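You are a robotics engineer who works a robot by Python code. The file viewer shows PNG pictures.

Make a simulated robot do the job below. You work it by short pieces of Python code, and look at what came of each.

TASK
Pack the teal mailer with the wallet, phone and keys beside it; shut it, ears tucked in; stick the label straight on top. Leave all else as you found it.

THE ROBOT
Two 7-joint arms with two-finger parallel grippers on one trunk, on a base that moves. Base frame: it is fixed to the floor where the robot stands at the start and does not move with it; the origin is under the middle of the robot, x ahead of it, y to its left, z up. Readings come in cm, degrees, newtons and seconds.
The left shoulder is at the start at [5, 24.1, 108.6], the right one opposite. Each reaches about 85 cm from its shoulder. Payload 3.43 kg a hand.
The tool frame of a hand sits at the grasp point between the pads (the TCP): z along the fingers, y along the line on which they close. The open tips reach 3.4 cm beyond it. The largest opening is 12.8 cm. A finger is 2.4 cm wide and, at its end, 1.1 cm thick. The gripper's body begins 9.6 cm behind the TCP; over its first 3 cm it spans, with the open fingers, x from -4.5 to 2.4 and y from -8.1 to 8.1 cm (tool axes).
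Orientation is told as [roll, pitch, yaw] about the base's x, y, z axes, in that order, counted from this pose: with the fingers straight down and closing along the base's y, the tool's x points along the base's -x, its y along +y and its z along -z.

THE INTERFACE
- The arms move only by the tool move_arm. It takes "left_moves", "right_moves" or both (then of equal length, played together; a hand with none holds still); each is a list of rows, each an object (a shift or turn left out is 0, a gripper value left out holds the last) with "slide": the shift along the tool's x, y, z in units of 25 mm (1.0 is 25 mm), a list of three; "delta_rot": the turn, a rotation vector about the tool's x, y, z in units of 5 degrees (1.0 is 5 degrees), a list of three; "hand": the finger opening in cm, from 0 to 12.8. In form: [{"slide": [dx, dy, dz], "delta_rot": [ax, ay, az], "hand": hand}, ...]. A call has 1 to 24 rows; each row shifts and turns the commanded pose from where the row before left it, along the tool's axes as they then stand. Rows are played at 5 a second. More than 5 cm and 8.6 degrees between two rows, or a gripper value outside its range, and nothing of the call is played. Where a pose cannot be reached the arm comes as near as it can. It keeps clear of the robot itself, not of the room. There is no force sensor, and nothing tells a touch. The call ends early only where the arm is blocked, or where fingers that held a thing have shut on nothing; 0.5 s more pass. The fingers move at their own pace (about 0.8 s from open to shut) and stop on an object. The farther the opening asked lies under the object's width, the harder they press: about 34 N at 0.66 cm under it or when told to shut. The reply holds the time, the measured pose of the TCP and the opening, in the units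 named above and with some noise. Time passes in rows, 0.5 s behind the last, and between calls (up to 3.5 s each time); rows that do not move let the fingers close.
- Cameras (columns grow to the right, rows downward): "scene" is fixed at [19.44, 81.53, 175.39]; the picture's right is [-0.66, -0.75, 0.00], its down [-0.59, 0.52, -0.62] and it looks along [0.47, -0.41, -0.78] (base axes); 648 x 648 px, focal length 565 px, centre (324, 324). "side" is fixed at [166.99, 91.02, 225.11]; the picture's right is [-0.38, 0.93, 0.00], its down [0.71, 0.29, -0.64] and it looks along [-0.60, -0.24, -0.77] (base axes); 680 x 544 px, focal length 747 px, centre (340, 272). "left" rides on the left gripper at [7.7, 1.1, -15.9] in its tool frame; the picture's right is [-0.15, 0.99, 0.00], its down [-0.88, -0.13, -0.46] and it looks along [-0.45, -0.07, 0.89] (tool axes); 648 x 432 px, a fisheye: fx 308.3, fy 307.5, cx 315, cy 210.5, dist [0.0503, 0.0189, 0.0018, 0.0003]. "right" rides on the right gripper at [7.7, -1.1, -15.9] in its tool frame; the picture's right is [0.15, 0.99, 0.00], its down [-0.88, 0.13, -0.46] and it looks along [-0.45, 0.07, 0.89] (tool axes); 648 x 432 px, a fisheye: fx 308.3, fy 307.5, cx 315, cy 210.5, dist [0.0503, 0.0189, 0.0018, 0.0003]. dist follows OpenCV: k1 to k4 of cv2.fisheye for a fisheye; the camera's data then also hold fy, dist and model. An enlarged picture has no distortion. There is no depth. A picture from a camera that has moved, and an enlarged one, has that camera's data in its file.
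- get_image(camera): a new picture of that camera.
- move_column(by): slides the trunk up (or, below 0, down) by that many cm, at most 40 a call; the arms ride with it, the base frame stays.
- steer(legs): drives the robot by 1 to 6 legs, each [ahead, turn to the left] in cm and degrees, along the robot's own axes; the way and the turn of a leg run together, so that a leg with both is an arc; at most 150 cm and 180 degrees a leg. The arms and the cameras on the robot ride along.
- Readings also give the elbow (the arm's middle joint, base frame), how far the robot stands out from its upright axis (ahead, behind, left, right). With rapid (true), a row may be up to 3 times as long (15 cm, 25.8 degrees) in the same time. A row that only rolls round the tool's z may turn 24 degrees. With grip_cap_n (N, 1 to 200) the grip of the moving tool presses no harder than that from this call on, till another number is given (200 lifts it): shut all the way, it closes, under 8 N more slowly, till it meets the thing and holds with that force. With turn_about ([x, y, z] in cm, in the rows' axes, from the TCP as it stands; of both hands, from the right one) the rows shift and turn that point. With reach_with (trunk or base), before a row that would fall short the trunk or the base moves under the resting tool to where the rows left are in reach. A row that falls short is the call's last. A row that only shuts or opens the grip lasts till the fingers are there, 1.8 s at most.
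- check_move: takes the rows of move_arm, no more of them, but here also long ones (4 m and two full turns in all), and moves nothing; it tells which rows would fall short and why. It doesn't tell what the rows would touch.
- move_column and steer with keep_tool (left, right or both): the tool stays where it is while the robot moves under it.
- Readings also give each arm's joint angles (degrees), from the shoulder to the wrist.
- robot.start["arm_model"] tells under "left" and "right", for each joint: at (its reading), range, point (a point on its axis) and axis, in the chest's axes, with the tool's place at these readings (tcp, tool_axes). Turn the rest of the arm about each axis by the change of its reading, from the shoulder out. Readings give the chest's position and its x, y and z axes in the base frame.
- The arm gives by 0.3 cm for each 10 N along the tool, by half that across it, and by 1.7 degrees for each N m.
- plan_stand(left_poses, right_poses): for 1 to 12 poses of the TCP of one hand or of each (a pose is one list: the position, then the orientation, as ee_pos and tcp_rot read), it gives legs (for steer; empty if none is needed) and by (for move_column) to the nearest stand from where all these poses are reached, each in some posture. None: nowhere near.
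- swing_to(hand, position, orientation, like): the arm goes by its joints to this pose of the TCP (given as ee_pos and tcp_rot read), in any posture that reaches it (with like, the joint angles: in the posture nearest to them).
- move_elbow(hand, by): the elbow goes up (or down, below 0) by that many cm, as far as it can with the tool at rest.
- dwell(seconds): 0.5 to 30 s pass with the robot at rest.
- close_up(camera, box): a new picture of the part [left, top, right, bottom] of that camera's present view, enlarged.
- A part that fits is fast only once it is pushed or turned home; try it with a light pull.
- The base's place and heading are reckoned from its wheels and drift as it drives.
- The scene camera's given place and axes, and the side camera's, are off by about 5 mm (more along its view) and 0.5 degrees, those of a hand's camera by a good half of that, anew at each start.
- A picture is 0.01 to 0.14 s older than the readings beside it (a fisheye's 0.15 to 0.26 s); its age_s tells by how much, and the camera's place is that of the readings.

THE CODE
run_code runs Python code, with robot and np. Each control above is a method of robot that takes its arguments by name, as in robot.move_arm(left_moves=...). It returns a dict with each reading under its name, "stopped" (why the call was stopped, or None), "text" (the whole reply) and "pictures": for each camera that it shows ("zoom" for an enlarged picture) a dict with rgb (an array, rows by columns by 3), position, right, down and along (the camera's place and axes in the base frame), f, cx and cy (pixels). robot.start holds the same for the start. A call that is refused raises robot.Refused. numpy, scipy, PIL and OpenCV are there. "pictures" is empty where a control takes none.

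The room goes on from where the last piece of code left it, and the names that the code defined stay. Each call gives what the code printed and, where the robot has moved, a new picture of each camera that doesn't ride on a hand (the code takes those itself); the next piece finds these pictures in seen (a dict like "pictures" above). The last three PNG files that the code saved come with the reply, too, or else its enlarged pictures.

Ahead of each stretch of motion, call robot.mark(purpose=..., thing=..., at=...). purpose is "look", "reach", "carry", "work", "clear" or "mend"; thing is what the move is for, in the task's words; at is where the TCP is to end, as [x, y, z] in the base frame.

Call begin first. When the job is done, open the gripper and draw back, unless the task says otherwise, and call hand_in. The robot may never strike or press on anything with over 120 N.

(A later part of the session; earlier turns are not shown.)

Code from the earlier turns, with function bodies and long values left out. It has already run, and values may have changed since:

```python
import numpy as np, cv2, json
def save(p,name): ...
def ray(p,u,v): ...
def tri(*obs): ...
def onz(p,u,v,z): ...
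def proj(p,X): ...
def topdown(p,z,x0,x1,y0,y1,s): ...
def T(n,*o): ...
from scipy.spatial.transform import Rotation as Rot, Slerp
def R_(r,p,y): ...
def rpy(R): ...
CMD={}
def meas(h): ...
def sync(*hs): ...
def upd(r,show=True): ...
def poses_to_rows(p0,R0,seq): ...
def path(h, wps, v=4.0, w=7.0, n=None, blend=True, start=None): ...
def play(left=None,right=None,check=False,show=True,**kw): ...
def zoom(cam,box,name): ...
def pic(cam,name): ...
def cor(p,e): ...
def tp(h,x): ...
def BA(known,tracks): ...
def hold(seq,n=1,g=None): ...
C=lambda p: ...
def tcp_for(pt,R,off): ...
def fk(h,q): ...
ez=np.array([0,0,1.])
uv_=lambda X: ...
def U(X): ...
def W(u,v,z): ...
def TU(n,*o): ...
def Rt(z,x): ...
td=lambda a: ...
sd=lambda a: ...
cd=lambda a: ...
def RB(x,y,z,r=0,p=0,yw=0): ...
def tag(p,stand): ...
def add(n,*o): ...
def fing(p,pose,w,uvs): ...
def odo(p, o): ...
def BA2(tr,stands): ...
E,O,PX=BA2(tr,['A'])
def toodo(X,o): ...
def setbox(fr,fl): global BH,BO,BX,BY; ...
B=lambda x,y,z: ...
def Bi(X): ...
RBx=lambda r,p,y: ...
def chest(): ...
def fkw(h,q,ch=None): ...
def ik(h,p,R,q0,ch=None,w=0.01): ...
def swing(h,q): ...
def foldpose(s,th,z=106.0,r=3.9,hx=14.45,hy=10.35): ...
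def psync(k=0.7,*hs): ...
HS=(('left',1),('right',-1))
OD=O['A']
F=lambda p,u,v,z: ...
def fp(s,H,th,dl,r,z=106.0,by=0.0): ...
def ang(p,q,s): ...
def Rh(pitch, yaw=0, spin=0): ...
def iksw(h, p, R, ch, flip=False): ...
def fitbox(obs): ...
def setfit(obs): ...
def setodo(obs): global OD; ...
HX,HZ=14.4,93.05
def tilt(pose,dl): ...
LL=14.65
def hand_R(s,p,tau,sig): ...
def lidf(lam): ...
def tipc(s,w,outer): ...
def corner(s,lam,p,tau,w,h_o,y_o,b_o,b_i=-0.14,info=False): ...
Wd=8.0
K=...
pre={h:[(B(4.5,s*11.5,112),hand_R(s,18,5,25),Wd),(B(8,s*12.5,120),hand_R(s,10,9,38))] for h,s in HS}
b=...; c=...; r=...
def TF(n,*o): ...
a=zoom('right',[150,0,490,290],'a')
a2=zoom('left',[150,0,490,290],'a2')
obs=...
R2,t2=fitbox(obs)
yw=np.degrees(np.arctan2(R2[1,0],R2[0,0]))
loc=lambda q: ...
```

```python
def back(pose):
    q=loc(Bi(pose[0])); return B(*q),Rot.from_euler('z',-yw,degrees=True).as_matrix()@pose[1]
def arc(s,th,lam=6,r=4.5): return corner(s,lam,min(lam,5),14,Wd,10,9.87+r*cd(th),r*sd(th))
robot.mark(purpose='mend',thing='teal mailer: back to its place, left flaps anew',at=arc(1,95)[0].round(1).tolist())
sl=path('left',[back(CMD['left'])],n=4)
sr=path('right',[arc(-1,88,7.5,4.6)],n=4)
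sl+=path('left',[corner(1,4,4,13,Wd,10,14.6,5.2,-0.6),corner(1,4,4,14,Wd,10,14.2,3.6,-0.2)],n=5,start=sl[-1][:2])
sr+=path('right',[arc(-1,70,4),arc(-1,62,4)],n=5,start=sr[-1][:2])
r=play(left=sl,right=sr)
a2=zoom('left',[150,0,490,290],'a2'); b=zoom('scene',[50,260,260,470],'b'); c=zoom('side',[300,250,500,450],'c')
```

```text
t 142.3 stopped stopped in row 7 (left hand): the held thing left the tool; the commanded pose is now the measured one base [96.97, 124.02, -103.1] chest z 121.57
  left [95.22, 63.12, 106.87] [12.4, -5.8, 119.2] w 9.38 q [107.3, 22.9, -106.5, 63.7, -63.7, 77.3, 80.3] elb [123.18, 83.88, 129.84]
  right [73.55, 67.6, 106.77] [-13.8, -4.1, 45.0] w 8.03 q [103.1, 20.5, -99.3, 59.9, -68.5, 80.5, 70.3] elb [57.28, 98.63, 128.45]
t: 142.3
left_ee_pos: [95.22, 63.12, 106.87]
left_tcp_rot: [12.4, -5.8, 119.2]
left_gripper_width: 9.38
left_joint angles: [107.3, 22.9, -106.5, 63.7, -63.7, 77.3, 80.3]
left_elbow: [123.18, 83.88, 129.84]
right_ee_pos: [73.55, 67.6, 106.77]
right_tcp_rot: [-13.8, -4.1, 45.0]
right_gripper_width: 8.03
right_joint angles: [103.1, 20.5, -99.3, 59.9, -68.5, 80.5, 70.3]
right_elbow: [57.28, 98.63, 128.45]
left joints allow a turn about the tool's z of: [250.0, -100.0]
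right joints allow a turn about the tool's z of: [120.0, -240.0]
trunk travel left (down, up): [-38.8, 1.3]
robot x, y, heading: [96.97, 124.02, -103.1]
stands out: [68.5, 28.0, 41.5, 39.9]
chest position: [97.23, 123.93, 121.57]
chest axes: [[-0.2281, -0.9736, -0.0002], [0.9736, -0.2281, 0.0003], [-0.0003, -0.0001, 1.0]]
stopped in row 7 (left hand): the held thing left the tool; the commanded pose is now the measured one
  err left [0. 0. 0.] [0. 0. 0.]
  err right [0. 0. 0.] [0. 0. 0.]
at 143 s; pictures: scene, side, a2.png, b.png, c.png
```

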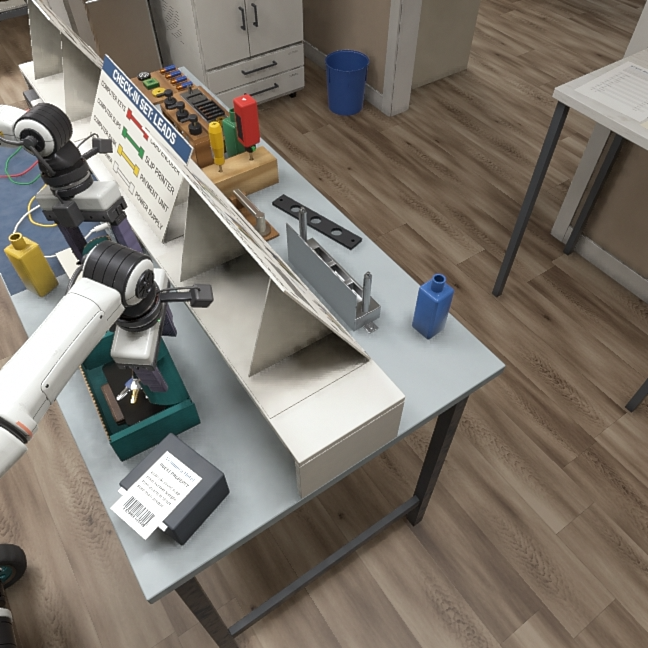

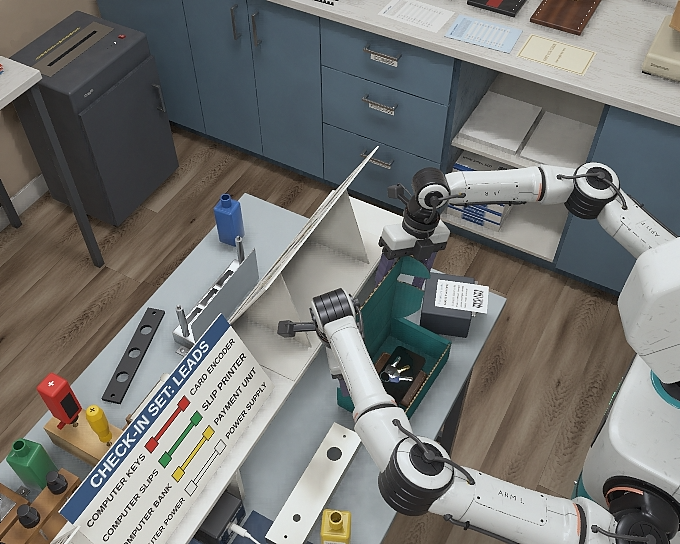

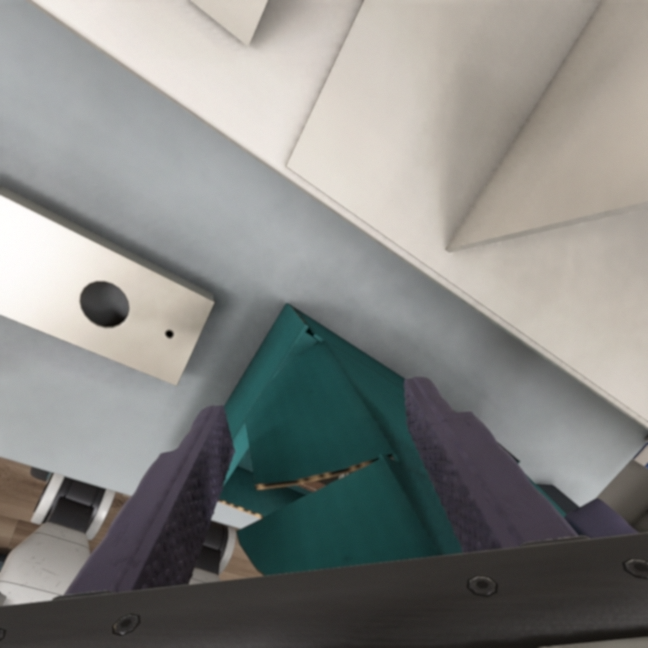

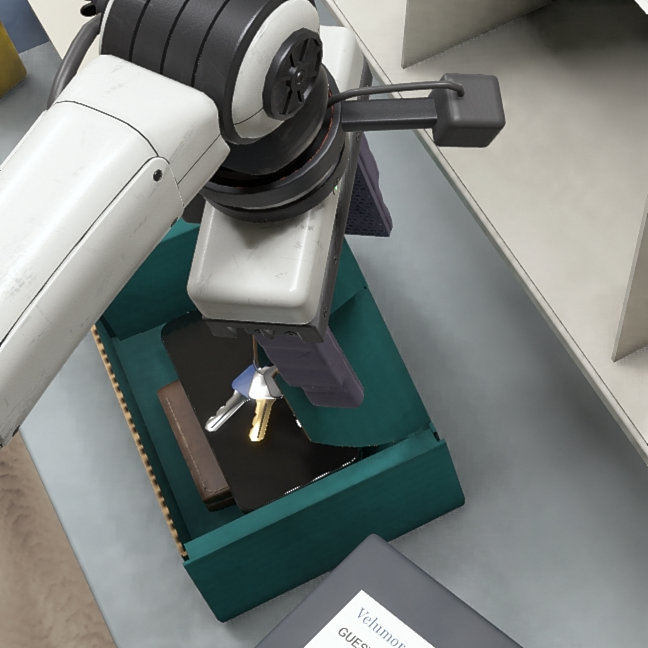

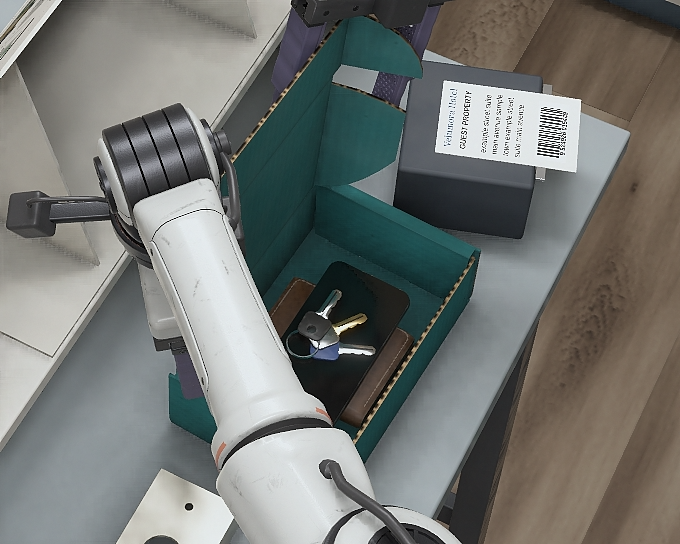

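```python
obs=[((0,-11.3),F(c,480,249,93.03)),((0,-11.3),F(b,182,563,93.03)),((14.55,-11.3),F(b,446,440,93.03)),((14.55,11.3),F(c,168,374,93.03))]
print(obs); print('ear tip L',F(a2,237,531,107.8),'root',F(a2,382,459,107.5),'dust tip L',F(a2,257,487,105.1),'flap top R',F(c,343,18,114.05))
for h,s in HS: print(h,'outer',Bi(tp(h,tipc(s,8.0,1))),'inner',Bi(tp(h,tipc(s,8.0,0))))
sl=path('left',[(*corner(1,4,4,14,Wd,10,14.0,3.6,-0.2),Wd)],n=3)
sr=path('right',[(*arc(-1,66,4),Wd)],n=3)
sl+=path('left',[arc(1,58,4),arc(1,66,4)],n=3,start=sl[-1][:2]); sr=hold(sr,3)
for th,lam in [(72,4.5),(79,5),(86,5.5),(92,6),(96,6.5)]:
    sl.append((*arc(1,th,lam),None)); sr.append((*arc(-1,th,lam),None))
robot.mark(purpose='work',thing='teal mailer: fold the flaps in and swing the lid down',at=corner(1,*K[-1])[0].round(1).tolist())
r=play(left=sl,right=sr)
a2=zoom('left',[150,0,490,290],'a2'); a=zoom('right',[150,0,490,290],'a'); c=zoom('side',[300,250,500,450],'c')
```

```text
[((0, -11.3), array([-6.000e-02, -1.107e+01,  9.303e+01])), ((0, -11.3), array([ -0.18, -10.99,  93.03])), ((14.55, -11.3), array([ 14.49, -11.11,  93.03])), ((14.55, 11.3), array([14.48, 11.68, 93.03]))]
ear tip L [  8.17  14.06 107.8 ] root [ 13.3   10.54 107.5 ] dust tip L [  8.84  13.19 105.1 ] flap top R [ 13.    -9.63 114.05]
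left outer [  8.83  14.28 102.83] inner [ 14.13   8.53 104.54]
right outer [  9.4  -10.93 102.61] inner [ 13.73  -4.48 104.51]
t 145.3 stopped None base [96.98, 124.02, -103.1] chest z 121.57
  left [90.14, 64.64, 106.62] [14.2, -3.5, 111.7] w 8.01 q [106.3, 17.1, -105.0, 62.8, -65.1, 75.3, 77.8] elb [120.11, 83.54, 130.01]
  right [75.17, 67.84, 106.77] [-14.1, -4.2, 43.9] w 8.05 q [103.3, 19.8, -99.4, 61.9, -68.9, 79.3, 74.0] elb [57.89, 98.4, 128.29]
  err left [-0.03  0.02 -0.06] [-0.2 -0.3  0.1]
  err right [ 0.07 -0.03  0.09] [ 0.5 -0.1 -0.1]
at 145 s; pictures: scene, side, a2.png, a.png, c.png
```

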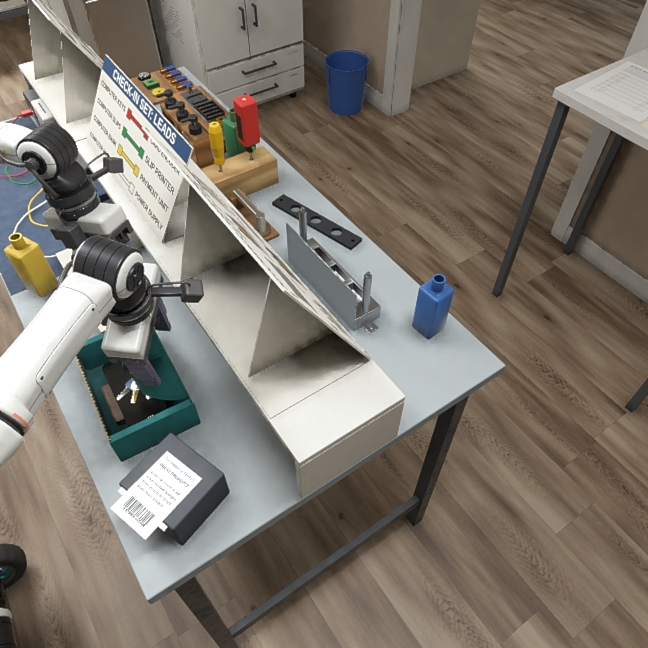

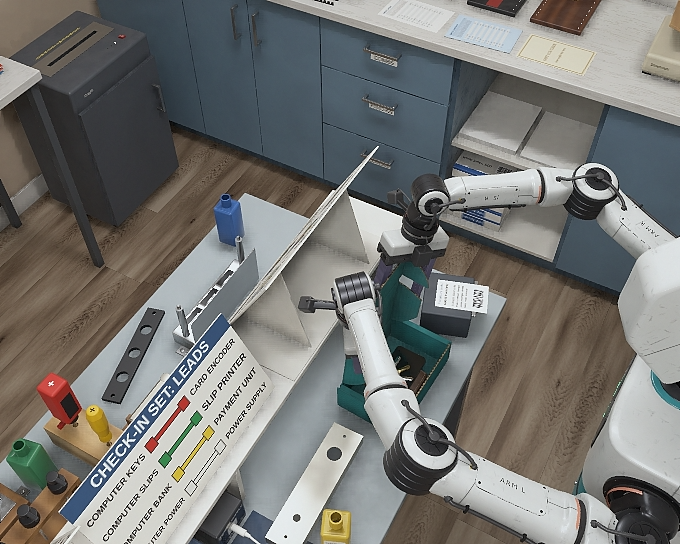

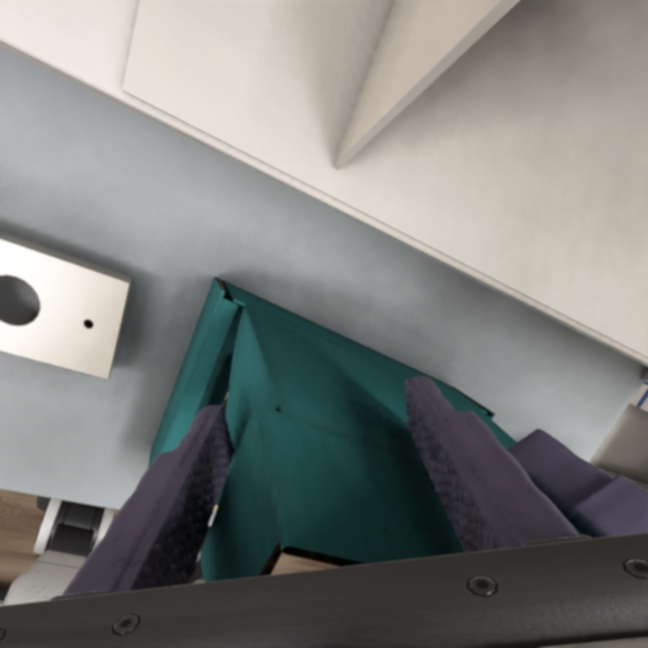

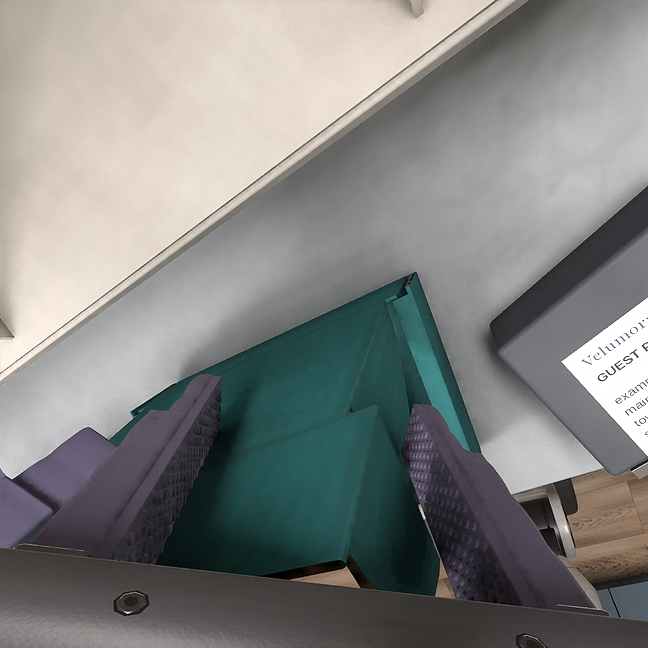

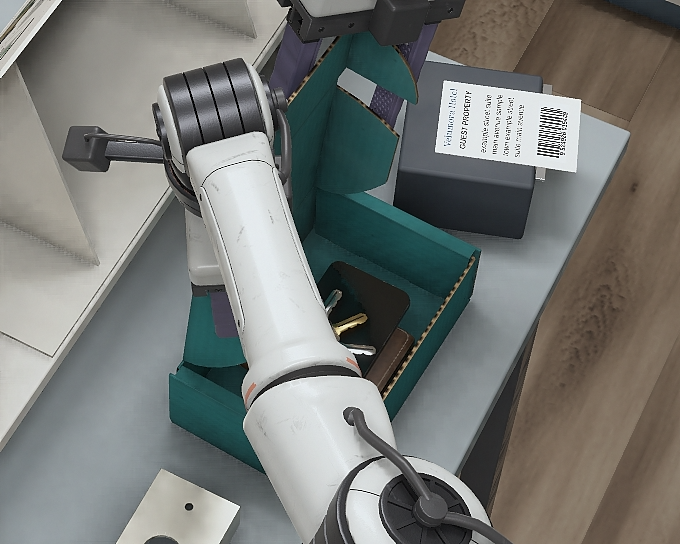

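```python
setfit([((0,-11.3),B(*F(c,480,250,93.03))),((14.55,11.3),B(*F(c,169,375,93.03))),((14.55,-11.3),onz(C(a),408,290,93.03)),((14.55,11.3),onz(C(a2),224,292,93.03))])
def lidpose(s,lam): return corner(s,lam,max(5,0.78*lam),14+max(0,lam-6)/14,Wd,10+max(0,lam-27)/50,9.4,4.5)
r=play(**{h:[(*lidpose(s,l),None) for l in (8,12,17,22,26,28)] for h,s in HS})
b=zoom('scene',[40,270,250,480],'b'); a=zoom('right',[150,0,490,290],'a'); c=zoom('side',[300,250,500,450],'c')
```

```text
fit res 0.42
BO [85.41 77.83  0.  ] BH -102.52
t 147.0 stopped None base [96.97, 124.02, -103.1] chest z 121.61
  left [91.52, 69.04, 104.63] [25.0, 9.9, 110.8] w 8.01 q [113.0, 30.6, -112.6, 98.9, -86.1, 53.7, 100.0] elb [127.44, 85.35, 131.7]
  right [76.16, 72.54, 104.72] [-25.2, 9.9, 44.2] w 8.05 q [106.7, 35.4, -104.5, 99.3, -89.7, 59.2, 95.9] elb [50.95, 103.22, 128.82]
  err left [ 0.1  -0.03 -0.06] [-0.2  0.1  0.2]
  err right [-0.1   0.1   0.03] [-0.3 -0.1 -0.1]
at 147 s; pictures: scene, side, b.png, a.png, c.png
```

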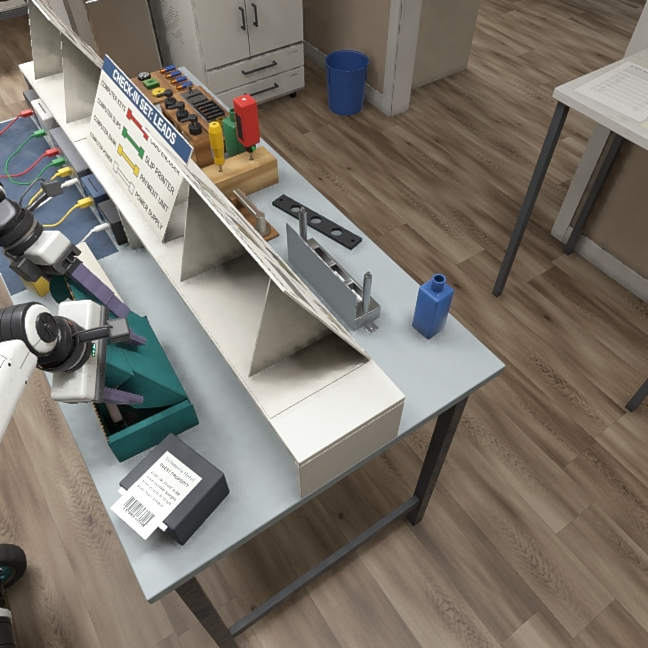

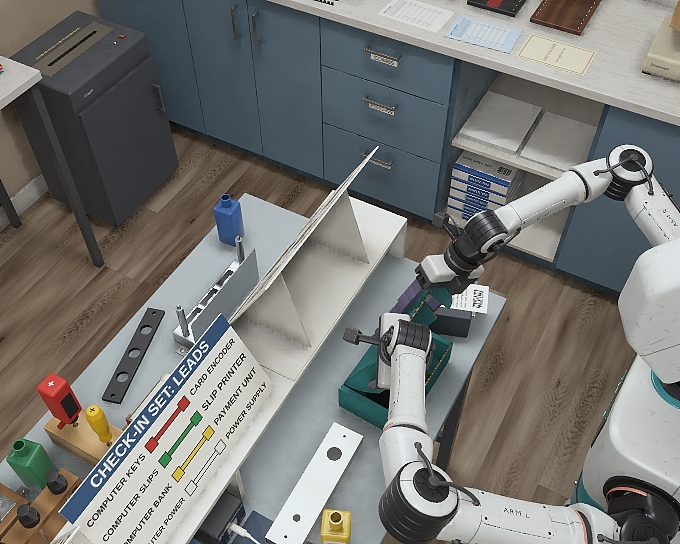

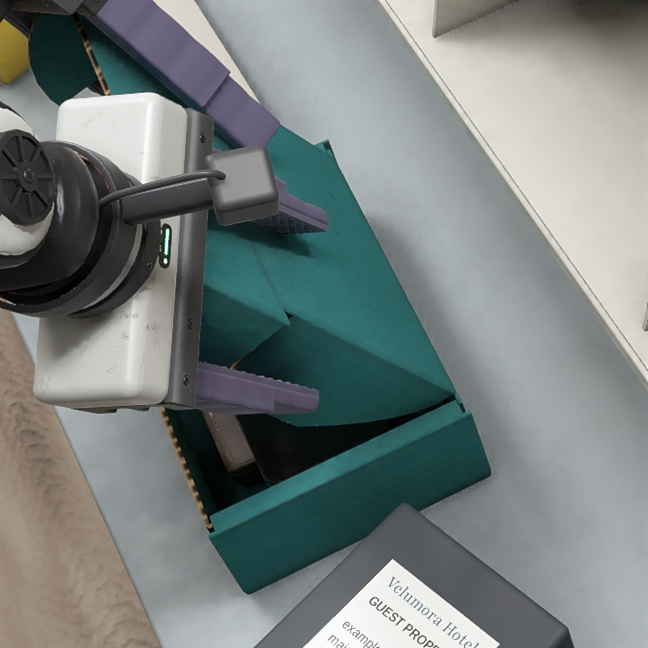

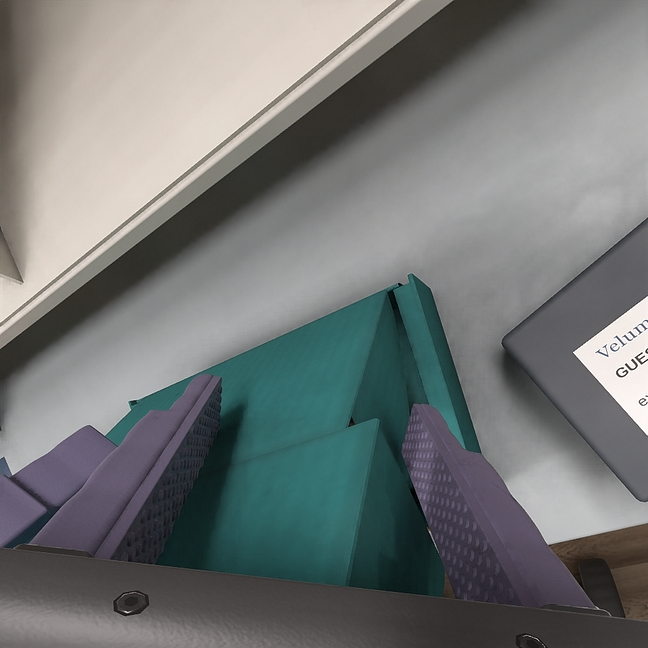

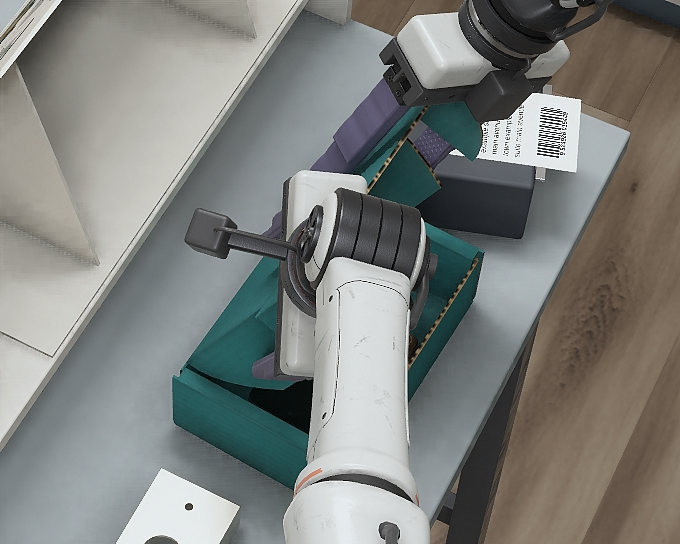

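```python
BO=BO-BX*0.3
r=play(**{h:[(*lidpose(s,l),None) for l in (31,36,41,46,51,54)] for h,s in HS})
b=zoom('scene',[20,270,230,480],'b'); a=zoom('left',[130,20,490,290],'a'); c=zoom('side',[300,250,500,450],'c')
```

```text
t 148.7 stopped None base [96.97, 124.02, -103.1] chest z 121.54
  left [92.45, 73.55, 100.57] [38.0, 26.3, 112.6] w 8.05 q [109.4, 35.7, -120.2, 124.3, -137.4, 51.8, 138.1] elb [130.02, 85.53, 129.32]
  right [77.34, 77.0, 100.7] [-38.1, 26.5, 42.4] w 8.06 q [102.2, 43.4, -112.3, 125.6, -136.6, 53.7, 127.4] elb [48.08, 106.54, 126.06]
  err left [-0.04 -0.08 -0.17] [ 0.   0.2 -0.1]
  err right [ 0.12 -0.03 -0.04] [-0.3 -0.1  0.1]
at 149 s; pictures: scene, side, b.png, a.png, c.png
```

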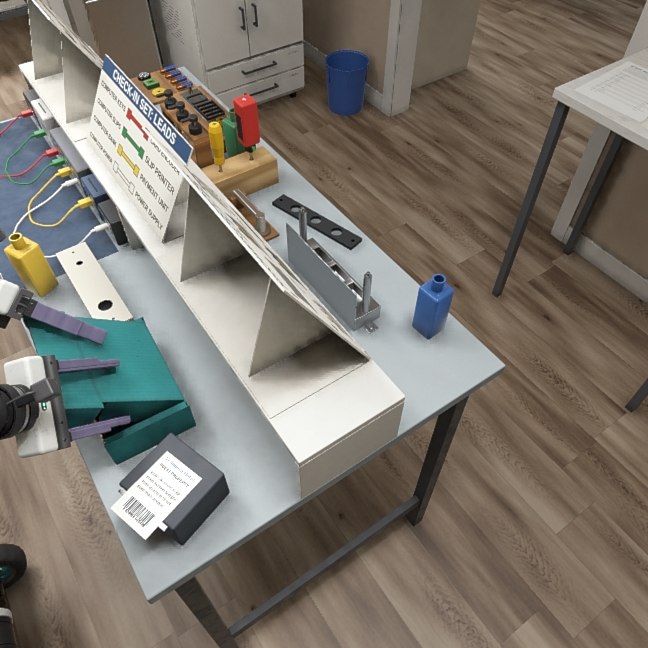

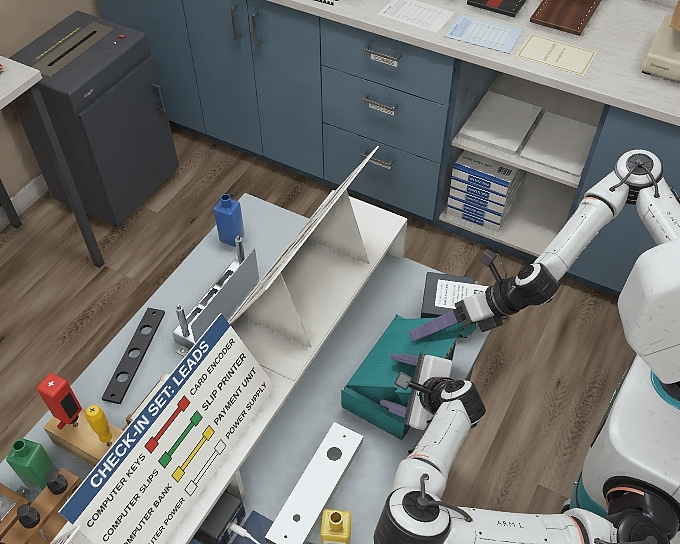

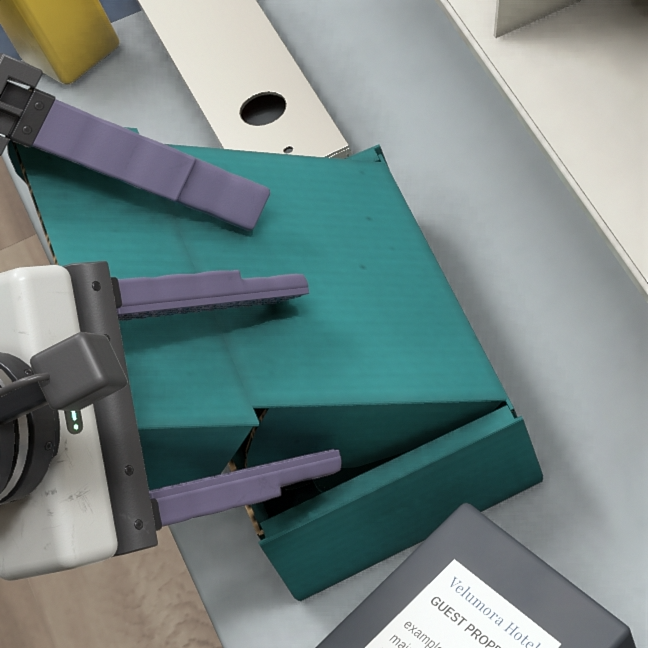

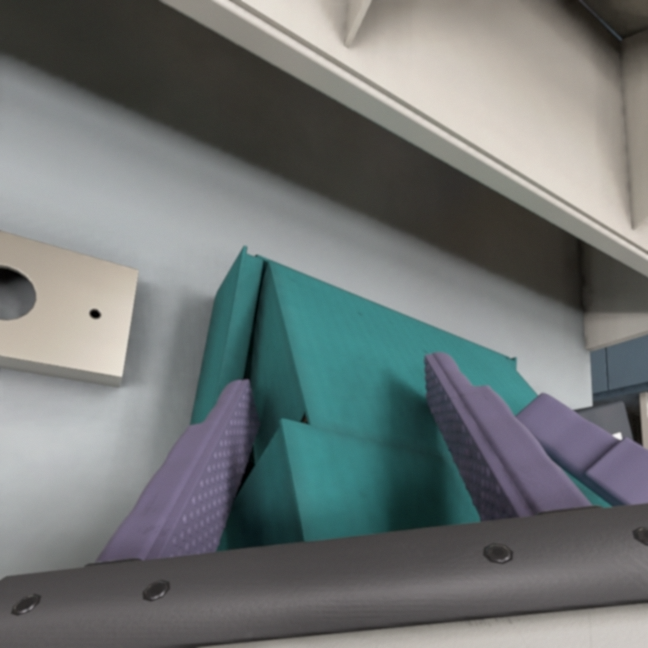

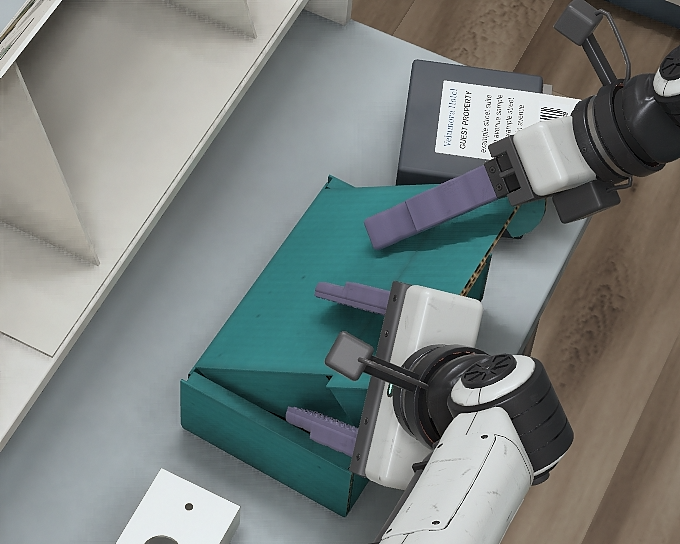

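```python
setfit([((0,-11.3),B(*F(b,259,541,93.03))),((14.55,-11.3),B(*F(b,523,418,93.03))),((14.55,11.3),B(*F(b,380,145,93.03))),((14.55,11.3),B(*F(c,180,381,93.03))),((14.55,-11.3),B(*F(c,331,175,93.03)))])
print('left cam back L',F(a,244,246,93.03),'back R',F(a,517,357,93.03))
print('ear root L'); TF('L',(c,326,389),(a,280,419)); TF('lid corner L',(c,333,375),(a,306,420))
for h,s in HS: print(h,'outer',Bi(tp(h,tipc(s,8.0,1))),'inner',Bi(tp(h,tipc(s,8.0,0))))
def fpt(lam,phi,a_,y,b_):
    e,n=lidf(lam); e2,n2=lidf(lam+phi)
    return B(HX,y,HZ)+e*LL+(e2*a_+n2*b_ if a_>0 else e*a_+n*b_)
def two(s,lam,phi,y_o,a_i=4.3,a_o=3.6,b_o=3.8,lift=0.0,p=35,w=8.0):
    o=fpt(lam,phi,a_o,s*y_o,b_o-lift); i=fpt(lam,phi,a_i,s*y_o,-0.14-lift)
    i=i-s*BY*np.sqrt(w*w-np.sum((o-i)**2))
    y=s*(i-o)/w; z=sd(p)*BX-cd(p)*ez; z=z-y*(z@y); z/=np.linalg.norm(z); R=np.stack([np.cross(y,z),y,z],1)
    return o-R@tipc(s,w,1),R
for k in [(54,0,13),(66,10,12),(76,13,10.5),(85,15,10.5),(88,22,12.5)]:
    P_,R=two(1,*k); print(k,Bi(P_),'z',(R[:,2]@np.stack([BX,BY,ez],1)).round(2),'x',(R[:,0]@np.stack([BX,BY,ez],1)).round(2),'inner',Bi(P_+R@tipc(1,8,0)),'outer',Bi(P_+R@tipc(1,8,1)))
r=play(**{h:path(h,[two(s,*k) for k in [(54,0,13),(66,10,12),(76,13,10.5),(85,15,10.5),(88,22,12.5),(90,40,13)]]) for h,s in HS},check=True)
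```

```text
fit res 0.17
BO [85.51 78.76  0.  ] BH -101.98
left cam back L [14.75 10.95 93.03] back R [ 14.89 -11.69  93.03]
ear root L
L [ 3.71  9.41 98.95] 0.19
lid corner L [  3.53   8.86 100.33] 0.22
left outer [ 4.05  9.42 95.43] inner [ 5.83  2.99 99.84]
right outer [ 3.8  -9.19 95.56] inner [ 5.68 -2.79 99.98]
(54, 0, 13) [ -3.04  10.81 105.6 ] z [ 0.65 -0.22 -0.73] x [0.73 0.45 0.51] inner [ -0.85   6.07 104.3 ] outer [ -2.6  13.  100.7]
(66, 10, 12) [ -4.5   10.19 101.14] z [ 0.64 -0.37 -0.68] x [0.77 0.34 0.54] inner [ -3.12   5.07 100.18] outer [-3.4  12.   96.19]
(76, 13, 10.5) [-4.89  8.81 97.77] z [ 0.6  -0.44 -0.67] x [0.79 0.24 0.56] inner [-4.11  3.57 96.81] outer [-3.48 10.5  92.86]
(85, 15, 10.5) [-4.7   8.84 94.82] z [ 0.56 -0.48 -0.68] x [0.81 0.15 0.57] inner [-4.45  3.57 93.72] outer [-3.08 10.5  89.96]
(88, 22, 12.5) [-4.1  10.79 93.54] z [ 0.52 -0.5  -0.7 ] x [0.82 0.05 0.57] inner [-4.33  5.57 92.22] outer [-2.32 12.5  88.76]
every row is in reach
at 149 s; pictures: scene, side
```

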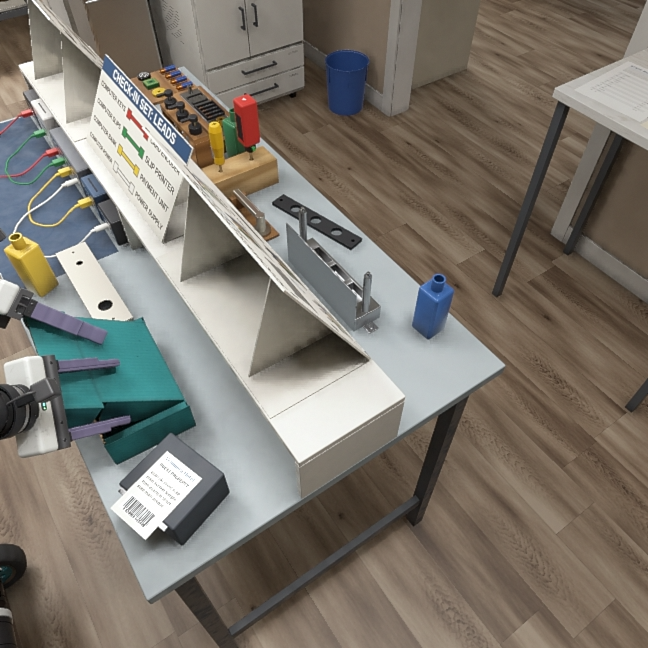

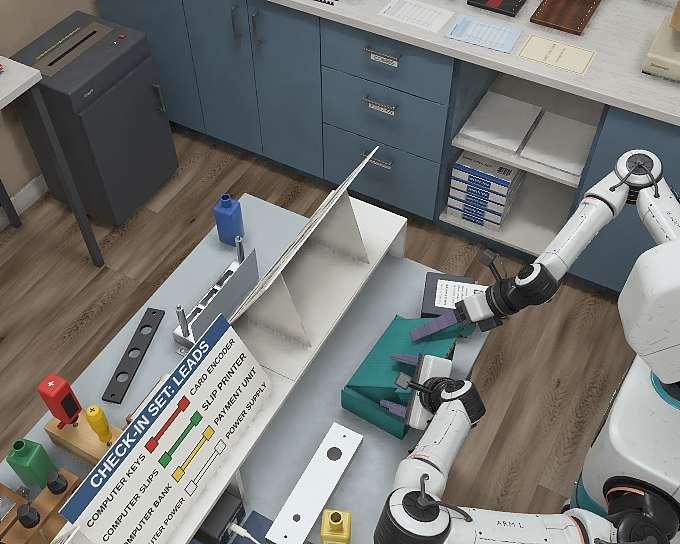

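```python
BO=BO-BY*0.15+BX*0.1
e_,n_=lidf(54)
pl,Rl=CMD['left']; pr,Rr=CMD['right']
sl=path('left',[(pl+BY*2.8,Rl)],n=2); sr=path('right',[(pr-BY*2.8,Rr)],n=2)
sl+=path('left',[(pl+BY*3.8-n_*0.8+e_*1.0,Rl),two(1,54,0,13.6,lift=0.8)],n=4,start=sl[-1][:2])
sl+=path('left',[two(1,55,12,13.2)],n=2,start=sl[-1][:2])
sr=hold(sr,5)
sr+=path('right',[(pr-BY*3.8-n_*0.8+e_*1.0,Rr),two(-1,55,8,13.6,lift=0.6)],n=4,start=sr[-1][:2])
sl=hold(sl,3)
for k in [(57,12,13.1),(61,12,12.6),(65,12,12.0),(69,12,11.3),(72,12,10.8),(74,12,10.5),(75,12,10.4)]:
    sl.append((*two(1,*k),None)); sr.append((*two(-1,*k),None))
robot.mark(purpose='work',thing='teal mailer: lid down, ears to their slots',at=two(1,85,15,10.4)[0].round(1).tolist())
r=play(left=hold(sl),right=hold(sr))
a=zoom('left',[130,20,490,290],'a'); b=zoom('right',[150,20,510,290],'b'); c=zoom('side',[320,290,500,450],'c')
```

```text
t 152.6 stopped None base [96.97, 124.02, -103.1] chest z 121.49
  left [95.0, 81.61, 98.26] [36.9, 33.7, 96.6] w 7.98 q [99.6, 46.6, -119.9, 140.8, -156.1, 55.8, 128.3] elb [135.05, 86.74, 124.49]
  right [77.88, 85.39, 98.28] [-36.8, 33.5, 59.9] w 8.05 q [98.9, 55.7, -119.2, 140.6, -153.1, 48.2, 117.2] elb [44.31, 111.97, 123.28]
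  err left [ 0.12 -0.09  0.1 ] [-0.1  0.2  0.1]
  err right [0.03 0.08 0.12] [ 0.  -0.2  0.3]
at 153 s; pictures: scene, side, a.png, b.png, c.png
```

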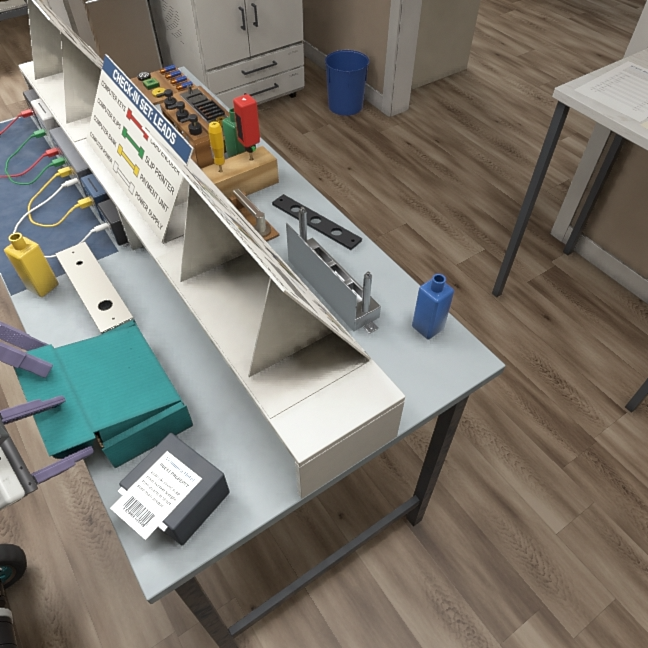

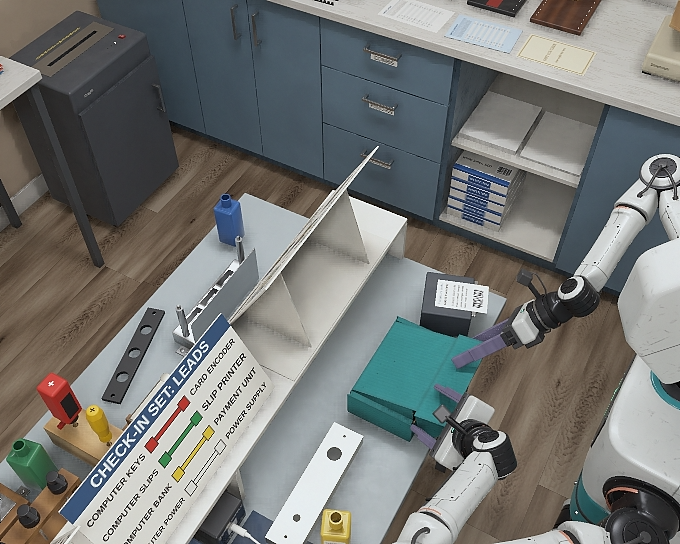

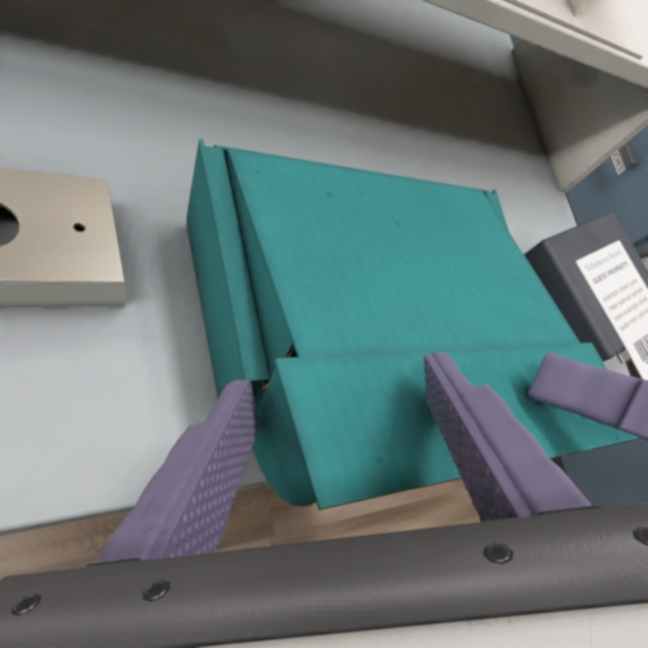

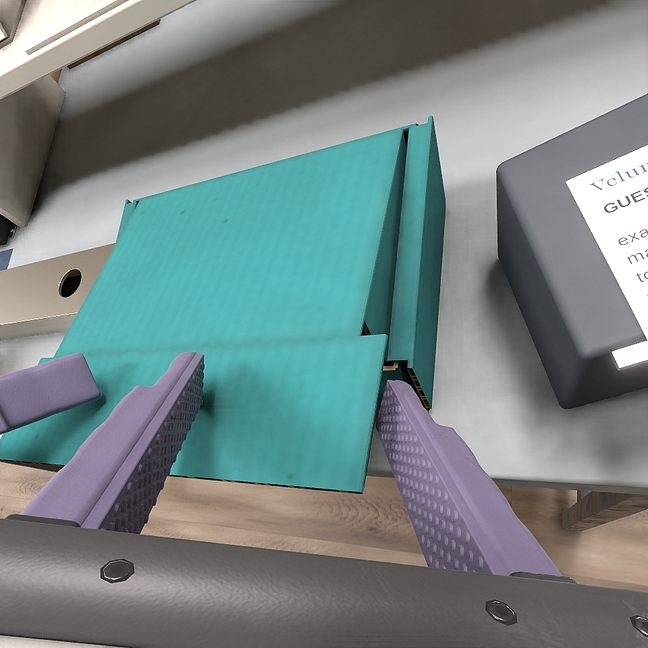

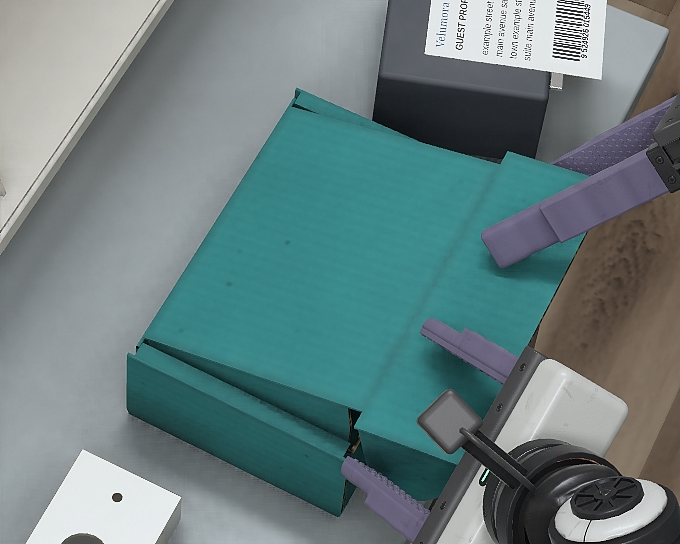

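```python
def TH2(n,*o):
    X,e=tri(*[(C(p),u,v) for p,u,v in o]); print(n,Bi(X),e); return X
bl=TH2('back L',(a,200,140),(b,127,199)); br=TH2('back R',(a,495,190),(b,432,116))
TH2('flap root L',(a,276,359),(b,41,359)); TH2('flap root R',(a,592,343),(b,387,334))
TH2('flap end L',(a,320,509),(b,-14,456)); TF('flap end R',(b,363,491),(c,610,182))
fr=onz(C(b),413,367,93.03); print('front R',Bi(fr),'bottom',F(b,432,410,85.95),'bottom L',F(c,341,515,85.95),'back L',F(c,127,355,93.03))
for h,s in HS: print(h,'outer',Bi(tp(h,tipc(s,8.0,1))),'inner',Bi(tp(h,tipc(s,8.0,0))))
s7=zoom('scene',[30,400,130,500],'s7'); a3=zoom('left',[220,150,330,260],'a3'); b3=zoom('right',[340,140,440,240],'b3')
```

```text
back L [12.63 11.33 93.28] 0.02
back R [ 13.85 -10.97  93.2 ] 0.07
flap root L [-1.73 10.2  96.74] 0.14
flap root R [ -0.57 -11.36  96.72] 0.14
flap end L [-8.25  9.91 98.23] 0.07
flap end R [ -7.08 -11.66  97.74] 0.15
front R [ -0.64 -11.77  93.03] bottom [ -0.6  -11.67  85.95] bottom L [-1.69 10.69 85.95] back L [12.84 11.81 93.03]
left outer [-3.47 10.52 93.33] inner [-3.96  3.61 97.33]
right outer [ -3.63 -10.37  93.35] inner [-4.15 -3.46 97.35]
at 153 s; pictures: s7.png, a3.png, b3.png
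```

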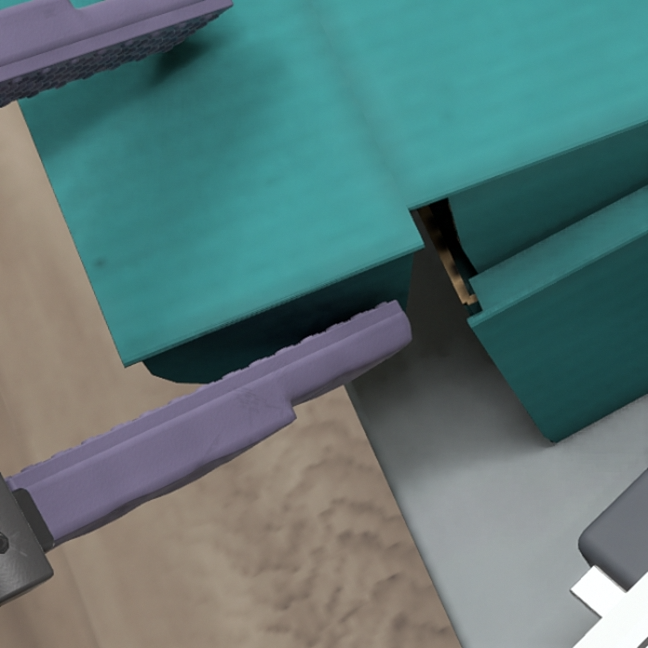

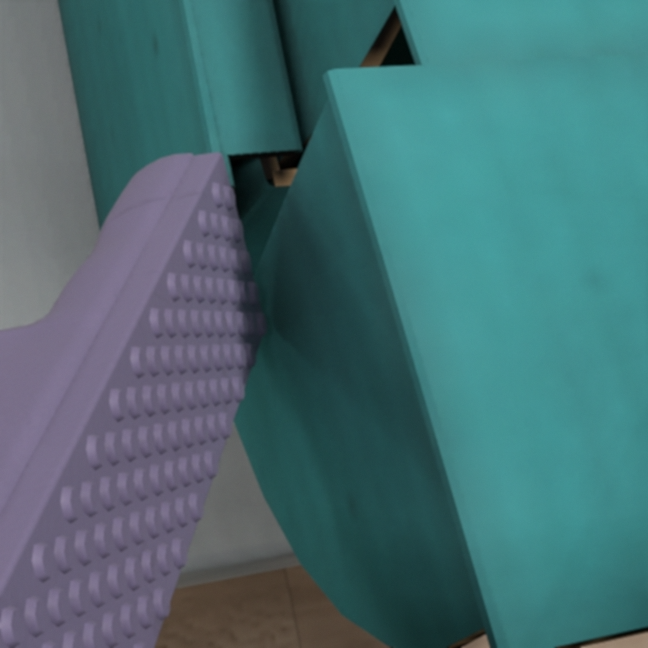

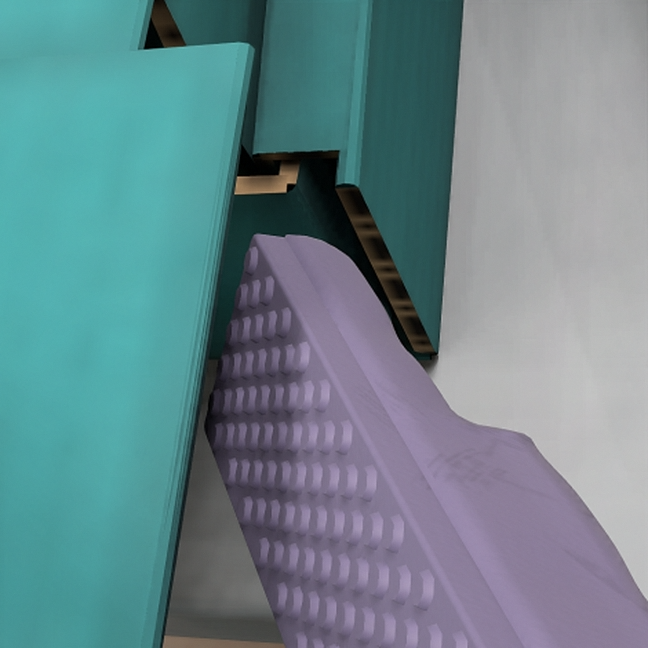

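```python
print('outer wall end',F(b3,337,186,93.03),F(b3,359,186,93.03),'front wall corner',F(b3,288,193,92.7),F(b3,296,186,92.7),'roof',F(b3,338,151,93.05),F(b3,255,153,93.05))
TF('front wall corner',(b3,288,193),(s7,465,306)); TF('outer wall end',(b3,359,186),(s7,471,325)); TF('ear root',(b3,252,44),(s7,424,247))
r=upd(robot.steer(legs=[[-8,0]],keep_tool='both')); sync()
a=zoom('left',[130,20,490,290],'a'); b=zoom('right',[130,20,490,290],'b'); s7=zoom('scene',[30,400,130,500],'s7')
```

```text
outer wall end [ -0.72 -11.51  93.03] [ -0.72 -11.75  93.03] front wall corner [ -0.68 -10.87  92.7 ] [ -0.59 -10.96  92.7 ] roof [ -0.3  -11.47  93.05] [ -0.33 -10.51  93.05]
front wall corner [ -0.54 -10.78  92.31] 0.01
outer wall end [ -0.55 -11.64  92.68] 0.04
ear root [ -0.48 -11.24  96.17] 0.03
t 155.0 stopped None base [98.75, 131.03, -103.2] chest z 121.54
  left [94.99, 81.68, 98.27] [36.8, 33.5, 96.5] w 7.98 q [101.8, 43.5, -119.6, 125.1, -147.3, 43.3, 120.3] elb [135.51, 93.42, 125.51]
  right [77.79, 85.33, 98.19] [-36.7, 33.4, 59.9] w 8.04 q [101.9, 49.9, -119.8, 124.5, -143.0, 37.3, 110.0] elb [47.74, 116.86, 124.64]
at 155 s; pictures: scene, side, a.png, b.png, s7.png
```

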